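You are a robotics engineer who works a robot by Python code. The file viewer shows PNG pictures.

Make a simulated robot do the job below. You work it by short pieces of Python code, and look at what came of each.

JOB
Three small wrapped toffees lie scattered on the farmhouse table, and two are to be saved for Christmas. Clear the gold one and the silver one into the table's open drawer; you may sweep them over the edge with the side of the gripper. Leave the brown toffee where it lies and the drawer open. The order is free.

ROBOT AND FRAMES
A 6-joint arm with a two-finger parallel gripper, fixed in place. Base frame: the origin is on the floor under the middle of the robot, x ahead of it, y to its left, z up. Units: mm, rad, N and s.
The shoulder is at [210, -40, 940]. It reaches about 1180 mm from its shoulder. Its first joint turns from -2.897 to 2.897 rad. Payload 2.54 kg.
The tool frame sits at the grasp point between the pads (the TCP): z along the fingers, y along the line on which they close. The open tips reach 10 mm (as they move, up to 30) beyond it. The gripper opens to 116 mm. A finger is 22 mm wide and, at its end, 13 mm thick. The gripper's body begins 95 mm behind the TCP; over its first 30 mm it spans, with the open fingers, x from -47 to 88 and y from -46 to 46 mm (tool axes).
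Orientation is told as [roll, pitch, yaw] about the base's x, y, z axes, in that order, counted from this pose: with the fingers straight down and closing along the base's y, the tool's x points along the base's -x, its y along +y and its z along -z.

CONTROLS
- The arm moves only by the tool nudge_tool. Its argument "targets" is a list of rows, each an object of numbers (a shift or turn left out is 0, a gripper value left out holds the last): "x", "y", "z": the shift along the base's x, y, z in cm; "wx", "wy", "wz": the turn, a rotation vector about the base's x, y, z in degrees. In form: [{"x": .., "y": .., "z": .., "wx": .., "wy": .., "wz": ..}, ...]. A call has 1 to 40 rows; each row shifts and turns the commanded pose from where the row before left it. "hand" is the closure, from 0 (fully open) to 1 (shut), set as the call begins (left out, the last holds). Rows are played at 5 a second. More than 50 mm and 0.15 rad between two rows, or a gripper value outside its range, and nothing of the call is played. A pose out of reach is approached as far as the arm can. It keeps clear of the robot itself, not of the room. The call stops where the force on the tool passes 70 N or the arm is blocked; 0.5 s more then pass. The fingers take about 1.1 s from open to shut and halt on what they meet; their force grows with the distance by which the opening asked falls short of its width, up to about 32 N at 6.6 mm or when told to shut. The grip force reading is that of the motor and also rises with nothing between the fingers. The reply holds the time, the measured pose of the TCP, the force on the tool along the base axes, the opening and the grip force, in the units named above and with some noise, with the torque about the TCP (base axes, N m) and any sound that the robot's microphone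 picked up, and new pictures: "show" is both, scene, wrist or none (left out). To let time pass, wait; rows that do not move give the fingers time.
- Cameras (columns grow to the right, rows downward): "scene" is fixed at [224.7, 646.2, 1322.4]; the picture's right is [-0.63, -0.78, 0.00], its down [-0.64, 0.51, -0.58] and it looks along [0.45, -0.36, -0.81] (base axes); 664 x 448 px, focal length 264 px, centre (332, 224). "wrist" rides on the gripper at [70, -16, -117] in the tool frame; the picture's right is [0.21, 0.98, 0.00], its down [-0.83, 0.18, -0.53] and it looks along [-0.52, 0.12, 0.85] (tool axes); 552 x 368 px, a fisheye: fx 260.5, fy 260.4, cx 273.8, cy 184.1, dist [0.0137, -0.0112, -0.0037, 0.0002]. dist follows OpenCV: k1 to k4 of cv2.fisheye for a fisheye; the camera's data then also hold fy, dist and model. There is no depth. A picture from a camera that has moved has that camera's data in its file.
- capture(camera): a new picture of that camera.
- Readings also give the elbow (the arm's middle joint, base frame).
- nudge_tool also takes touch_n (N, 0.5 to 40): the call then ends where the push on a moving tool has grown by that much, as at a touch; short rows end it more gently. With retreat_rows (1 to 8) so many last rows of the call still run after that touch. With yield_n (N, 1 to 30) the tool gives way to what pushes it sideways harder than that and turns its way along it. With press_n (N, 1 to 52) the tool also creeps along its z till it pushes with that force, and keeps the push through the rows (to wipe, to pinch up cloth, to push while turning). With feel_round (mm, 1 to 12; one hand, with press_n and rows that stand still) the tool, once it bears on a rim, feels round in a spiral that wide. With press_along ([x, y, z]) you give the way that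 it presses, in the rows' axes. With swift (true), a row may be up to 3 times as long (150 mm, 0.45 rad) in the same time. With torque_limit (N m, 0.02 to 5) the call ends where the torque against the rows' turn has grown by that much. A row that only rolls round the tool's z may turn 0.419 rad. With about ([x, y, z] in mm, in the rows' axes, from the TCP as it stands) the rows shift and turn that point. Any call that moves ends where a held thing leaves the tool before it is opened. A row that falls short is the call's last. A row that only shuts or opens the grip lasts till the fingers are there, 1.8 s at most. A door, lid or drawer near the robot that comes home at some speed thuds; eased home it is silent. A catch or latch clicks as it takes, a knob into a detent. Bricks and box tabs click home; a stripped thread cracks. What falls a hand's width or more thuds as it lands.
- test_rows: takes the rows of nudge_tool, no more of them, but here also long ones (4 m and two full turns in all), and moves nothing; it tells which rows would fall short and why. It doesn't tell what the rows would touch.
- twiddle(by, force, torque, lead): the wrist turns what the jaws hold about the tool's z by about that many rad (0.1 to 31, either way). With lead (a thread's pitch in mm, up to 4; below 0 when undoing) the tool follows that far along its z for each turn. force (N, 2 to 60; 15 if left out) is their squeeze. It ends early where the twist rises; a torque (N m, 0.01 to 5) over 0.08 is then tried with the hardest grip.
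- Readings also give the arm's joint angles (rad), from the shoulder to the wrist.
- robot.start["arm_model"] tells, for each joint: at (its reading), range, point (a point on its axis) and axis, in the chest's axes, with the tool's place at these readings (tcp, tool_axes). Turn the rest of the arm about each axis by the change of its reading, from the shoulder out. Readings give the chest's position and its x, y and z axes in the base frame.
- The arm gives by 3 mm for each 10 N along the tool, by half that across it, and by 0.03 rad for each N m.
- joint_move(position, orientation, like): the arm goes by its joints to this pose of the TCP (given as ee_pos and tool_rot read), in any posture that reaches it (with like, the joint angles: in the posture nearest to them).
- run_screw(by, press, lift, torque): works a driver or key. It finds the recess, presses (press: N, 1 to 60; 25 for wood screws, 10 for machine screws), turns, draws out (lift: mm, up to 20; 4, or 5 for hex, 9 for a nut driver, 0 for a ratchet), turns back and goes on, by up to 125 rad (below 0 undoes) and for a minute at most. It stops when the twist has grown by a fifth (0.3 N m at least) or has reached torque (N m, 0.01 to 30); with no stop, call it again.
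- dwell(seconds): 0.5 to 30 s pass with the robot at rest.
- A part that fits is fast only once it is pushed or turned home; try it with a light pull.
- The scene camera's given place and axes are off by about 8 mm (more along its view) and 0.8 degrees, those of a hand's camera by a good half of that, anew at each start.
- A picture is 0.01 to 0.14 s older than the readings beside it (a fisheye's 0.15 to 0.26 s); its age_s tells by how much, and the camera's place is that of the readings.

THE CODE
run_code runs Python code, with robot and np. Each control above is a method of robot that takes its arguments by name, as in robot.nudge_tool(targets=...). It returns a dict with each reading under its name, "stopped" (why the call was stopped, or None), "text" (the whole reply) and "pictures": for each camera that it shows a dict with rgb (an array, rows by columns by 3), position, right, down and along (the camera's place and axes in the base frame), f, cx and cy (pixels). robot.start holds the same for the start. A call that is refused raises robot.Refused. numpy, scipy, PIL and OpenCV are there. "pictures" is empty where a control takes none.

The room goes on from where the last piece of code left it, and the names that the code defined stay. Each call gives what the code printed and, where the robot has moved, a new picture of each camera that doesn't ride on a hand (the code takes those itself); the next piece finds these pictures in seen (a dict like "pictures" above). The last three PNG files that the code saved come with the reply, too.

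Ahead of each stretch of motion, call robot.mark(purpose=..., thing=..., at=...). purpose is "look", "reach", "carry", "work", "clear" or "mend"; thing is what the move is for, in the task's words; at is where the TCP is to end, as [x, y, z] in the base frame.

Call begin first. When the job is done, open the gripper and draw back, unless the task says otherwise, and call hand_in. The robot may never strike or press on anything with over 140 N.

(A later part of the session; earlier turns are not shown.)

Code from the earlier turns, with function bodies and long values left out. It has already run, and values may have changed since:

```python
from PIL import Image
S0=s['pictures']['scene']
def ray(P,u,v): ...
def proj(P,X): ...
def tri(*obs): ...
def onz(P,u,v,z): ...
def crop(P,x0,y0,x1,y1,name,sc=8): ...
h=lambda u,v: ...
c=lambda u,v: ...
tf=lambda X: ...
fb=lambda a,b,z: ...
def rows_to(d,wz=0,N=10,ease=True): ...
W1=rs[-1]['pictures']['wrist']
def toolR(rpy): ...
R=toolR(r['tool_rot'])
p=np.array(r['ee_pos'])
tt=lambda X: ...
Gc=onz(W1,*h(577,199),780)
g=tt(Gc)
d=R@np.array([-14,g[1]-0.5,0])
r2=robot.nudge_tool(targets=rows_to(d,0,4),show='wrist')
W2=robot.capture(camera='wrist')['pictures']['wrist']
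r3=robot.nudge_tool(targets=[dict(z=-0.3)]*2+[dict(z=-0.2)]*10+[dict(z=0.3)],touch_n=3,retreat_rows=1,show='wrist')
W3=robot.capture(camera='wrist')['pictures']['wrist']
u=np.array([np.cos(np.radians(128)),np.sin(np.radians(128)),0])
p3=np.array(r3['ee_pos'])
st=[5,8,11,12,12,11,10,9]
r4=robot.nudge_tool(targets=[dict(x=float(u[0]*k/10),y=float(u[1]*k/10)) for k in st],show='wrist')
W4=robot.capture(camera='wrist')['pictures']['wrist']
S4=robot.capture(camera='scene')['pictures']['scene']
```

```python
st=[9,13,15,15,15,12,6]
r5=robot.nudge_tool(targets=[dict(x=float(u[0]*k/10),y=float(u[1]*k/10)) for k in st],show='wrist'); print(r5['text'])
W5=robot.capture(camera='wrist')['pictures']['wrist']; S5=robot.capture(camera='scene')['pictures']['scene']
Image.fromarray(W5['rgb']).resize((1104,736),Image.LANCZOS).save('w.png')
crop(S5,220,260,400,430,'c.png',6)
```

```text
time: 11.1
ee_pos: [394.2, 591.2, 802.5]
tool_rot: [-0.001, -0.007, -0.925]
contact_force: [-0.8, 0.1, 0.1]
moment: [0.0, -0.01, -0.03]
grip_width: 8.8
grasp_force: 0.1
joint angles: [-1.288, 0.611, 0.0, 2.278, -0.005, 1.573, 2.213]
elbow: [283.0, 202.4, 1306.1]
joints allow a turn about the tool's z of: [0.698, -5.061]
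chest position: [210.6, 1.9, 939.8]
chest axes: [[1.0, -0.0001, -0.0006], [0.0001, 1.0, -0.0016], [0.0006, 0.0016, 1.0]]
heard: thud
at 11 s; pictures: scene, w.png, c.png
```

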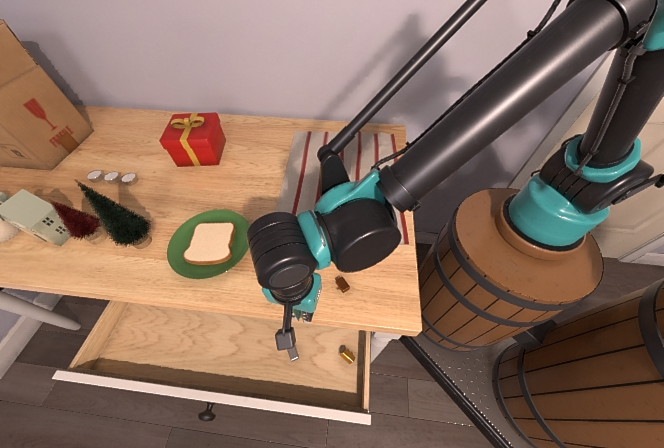

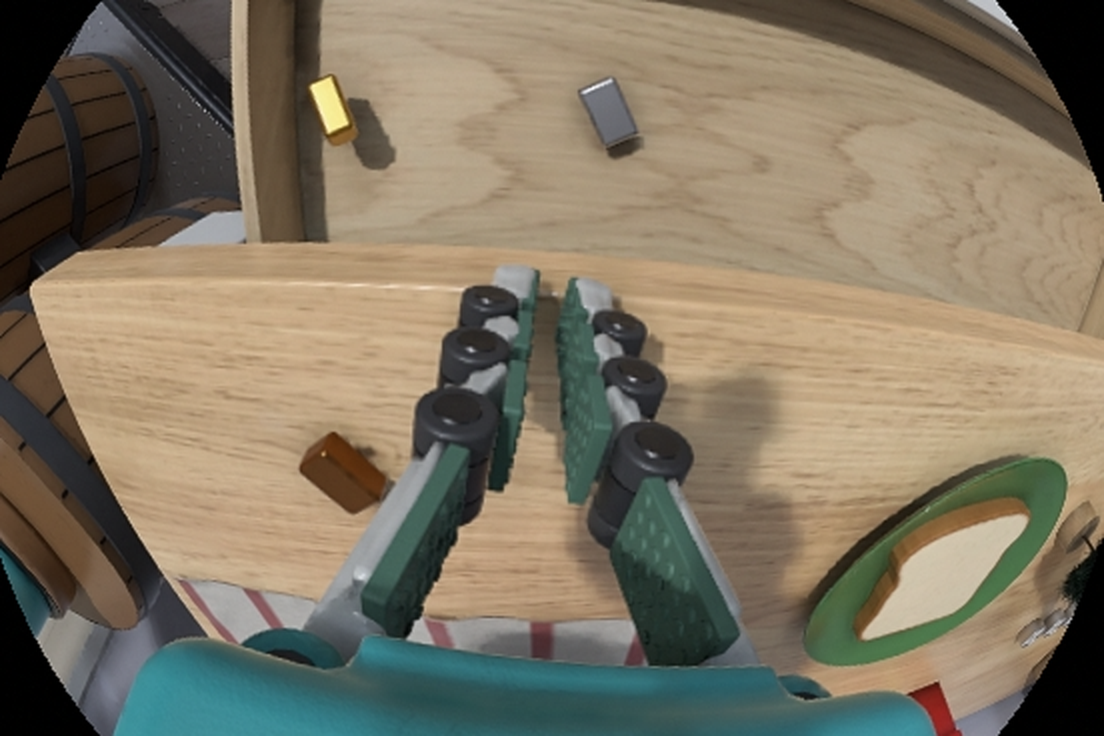

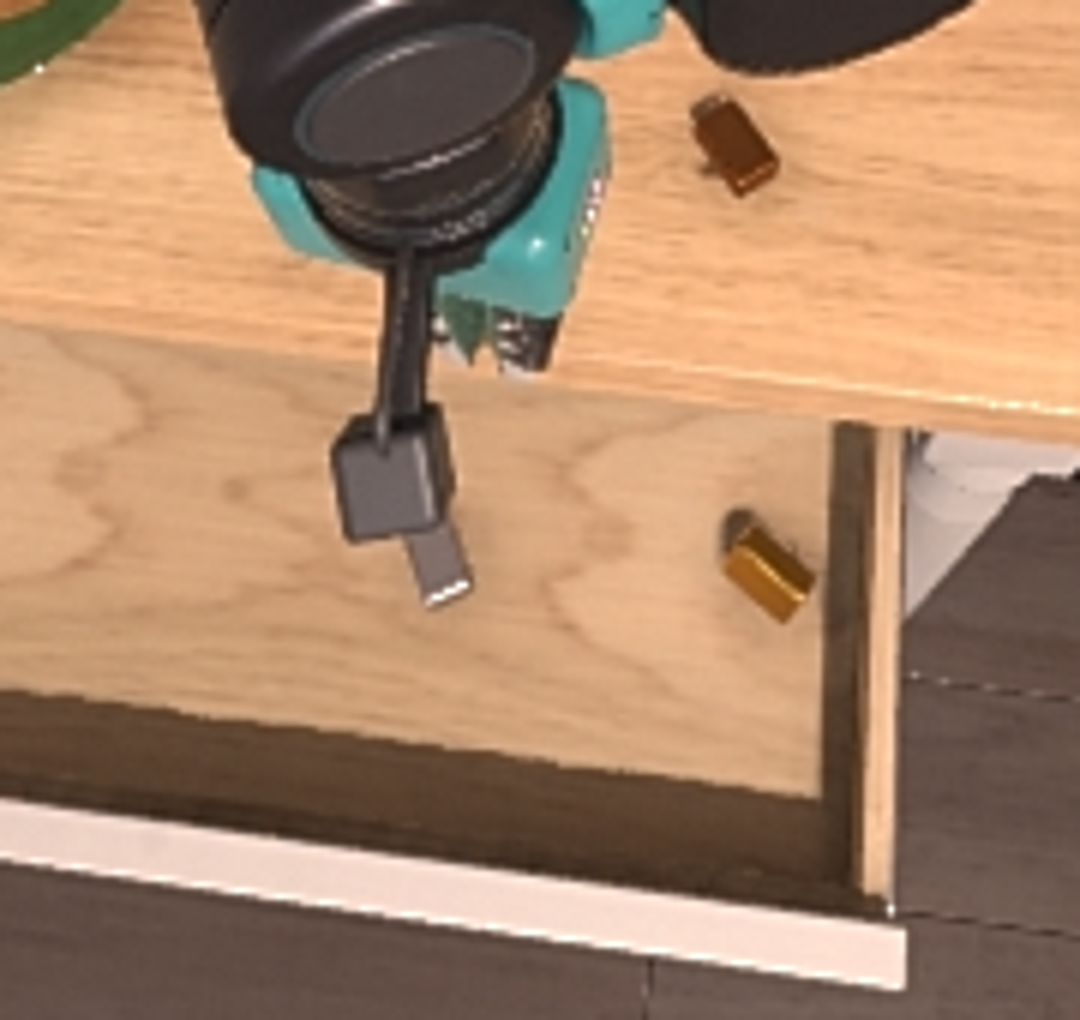

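```python
p5=np.array(r5['ee_pos']); d=np.array([40,-130,170.])
robot.mark(purpose='clear',thing='table and drawer',at=[float(v) for v in p5+d])
r6=robot.nudge_tool(targets=rows_to(d,0,9),hand=0,show='wrist'); print(r6['text'])
S6=robot.capture(camera='scene')['pictures']['scene']
crop(S6,220,240,430,430,'c.png',5)
Image.fromarray(np.clip(np.abs(S6['rgb'].astype(int)-S0['rgb'])*3,0,255).astype(np.uint8)).resize((1328,896)).save('d.png')
```

```text
time: 13.6
ee_pos: [435.2, 459.4, 970.1]
tool_rot: [0.002, 0.0, -0.925]
contact_force: [-0.3, 0.5, -0.3]
moment: [0.0, -0.01, 0.0]
grip_width: 116.1
grasp_force: 0.1
joint angles: [-1.147, 0.19, 0.0, 1.99, 0.0, 1.567, 2.072]
elbow: [243.0, 35.9, 1377.1]
joints allow a turn about the tool's z of: [0.873, -5.061]
chest position: [210.6, 1.3, 939.8]
chest axes: [[1.0, 0.0, -0.0006], [0.0, 1.0, -0.001], [0.0006, 0.001, 1.0]]
at 14 s; pictures: scene, c.png, d.png
```

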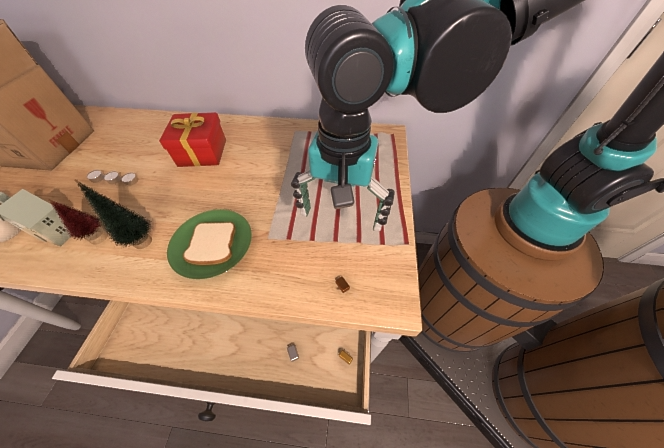

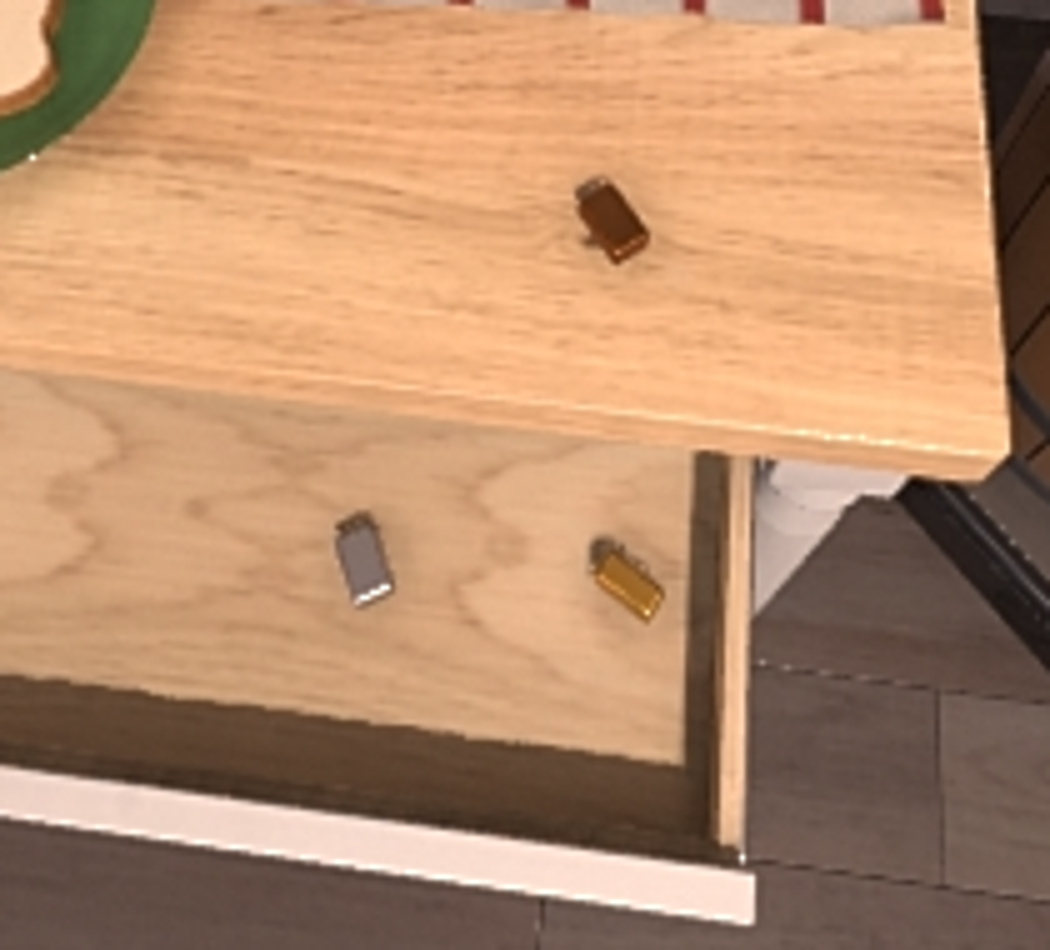

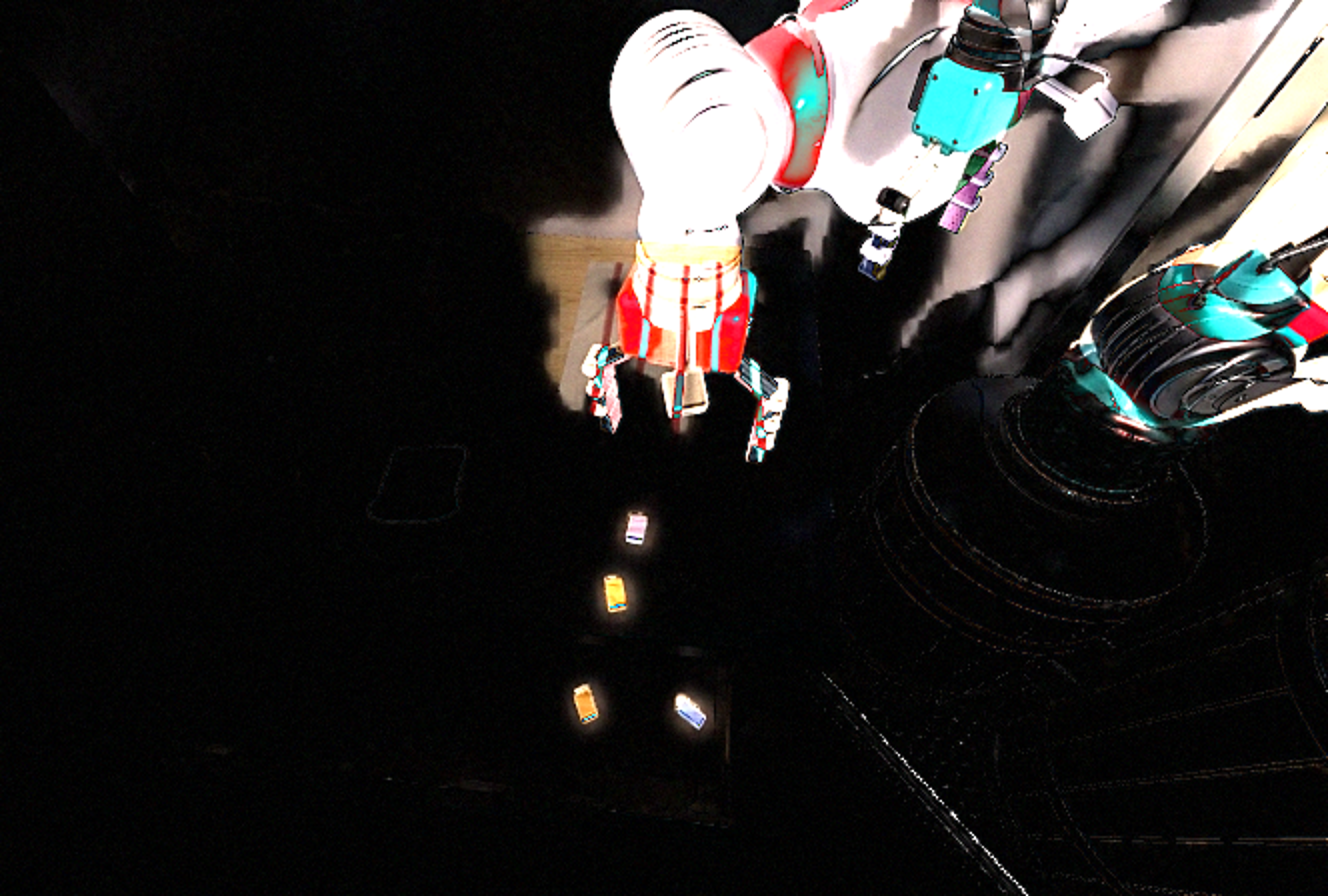

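Request:
hand_in()

```text
Handed in.
```

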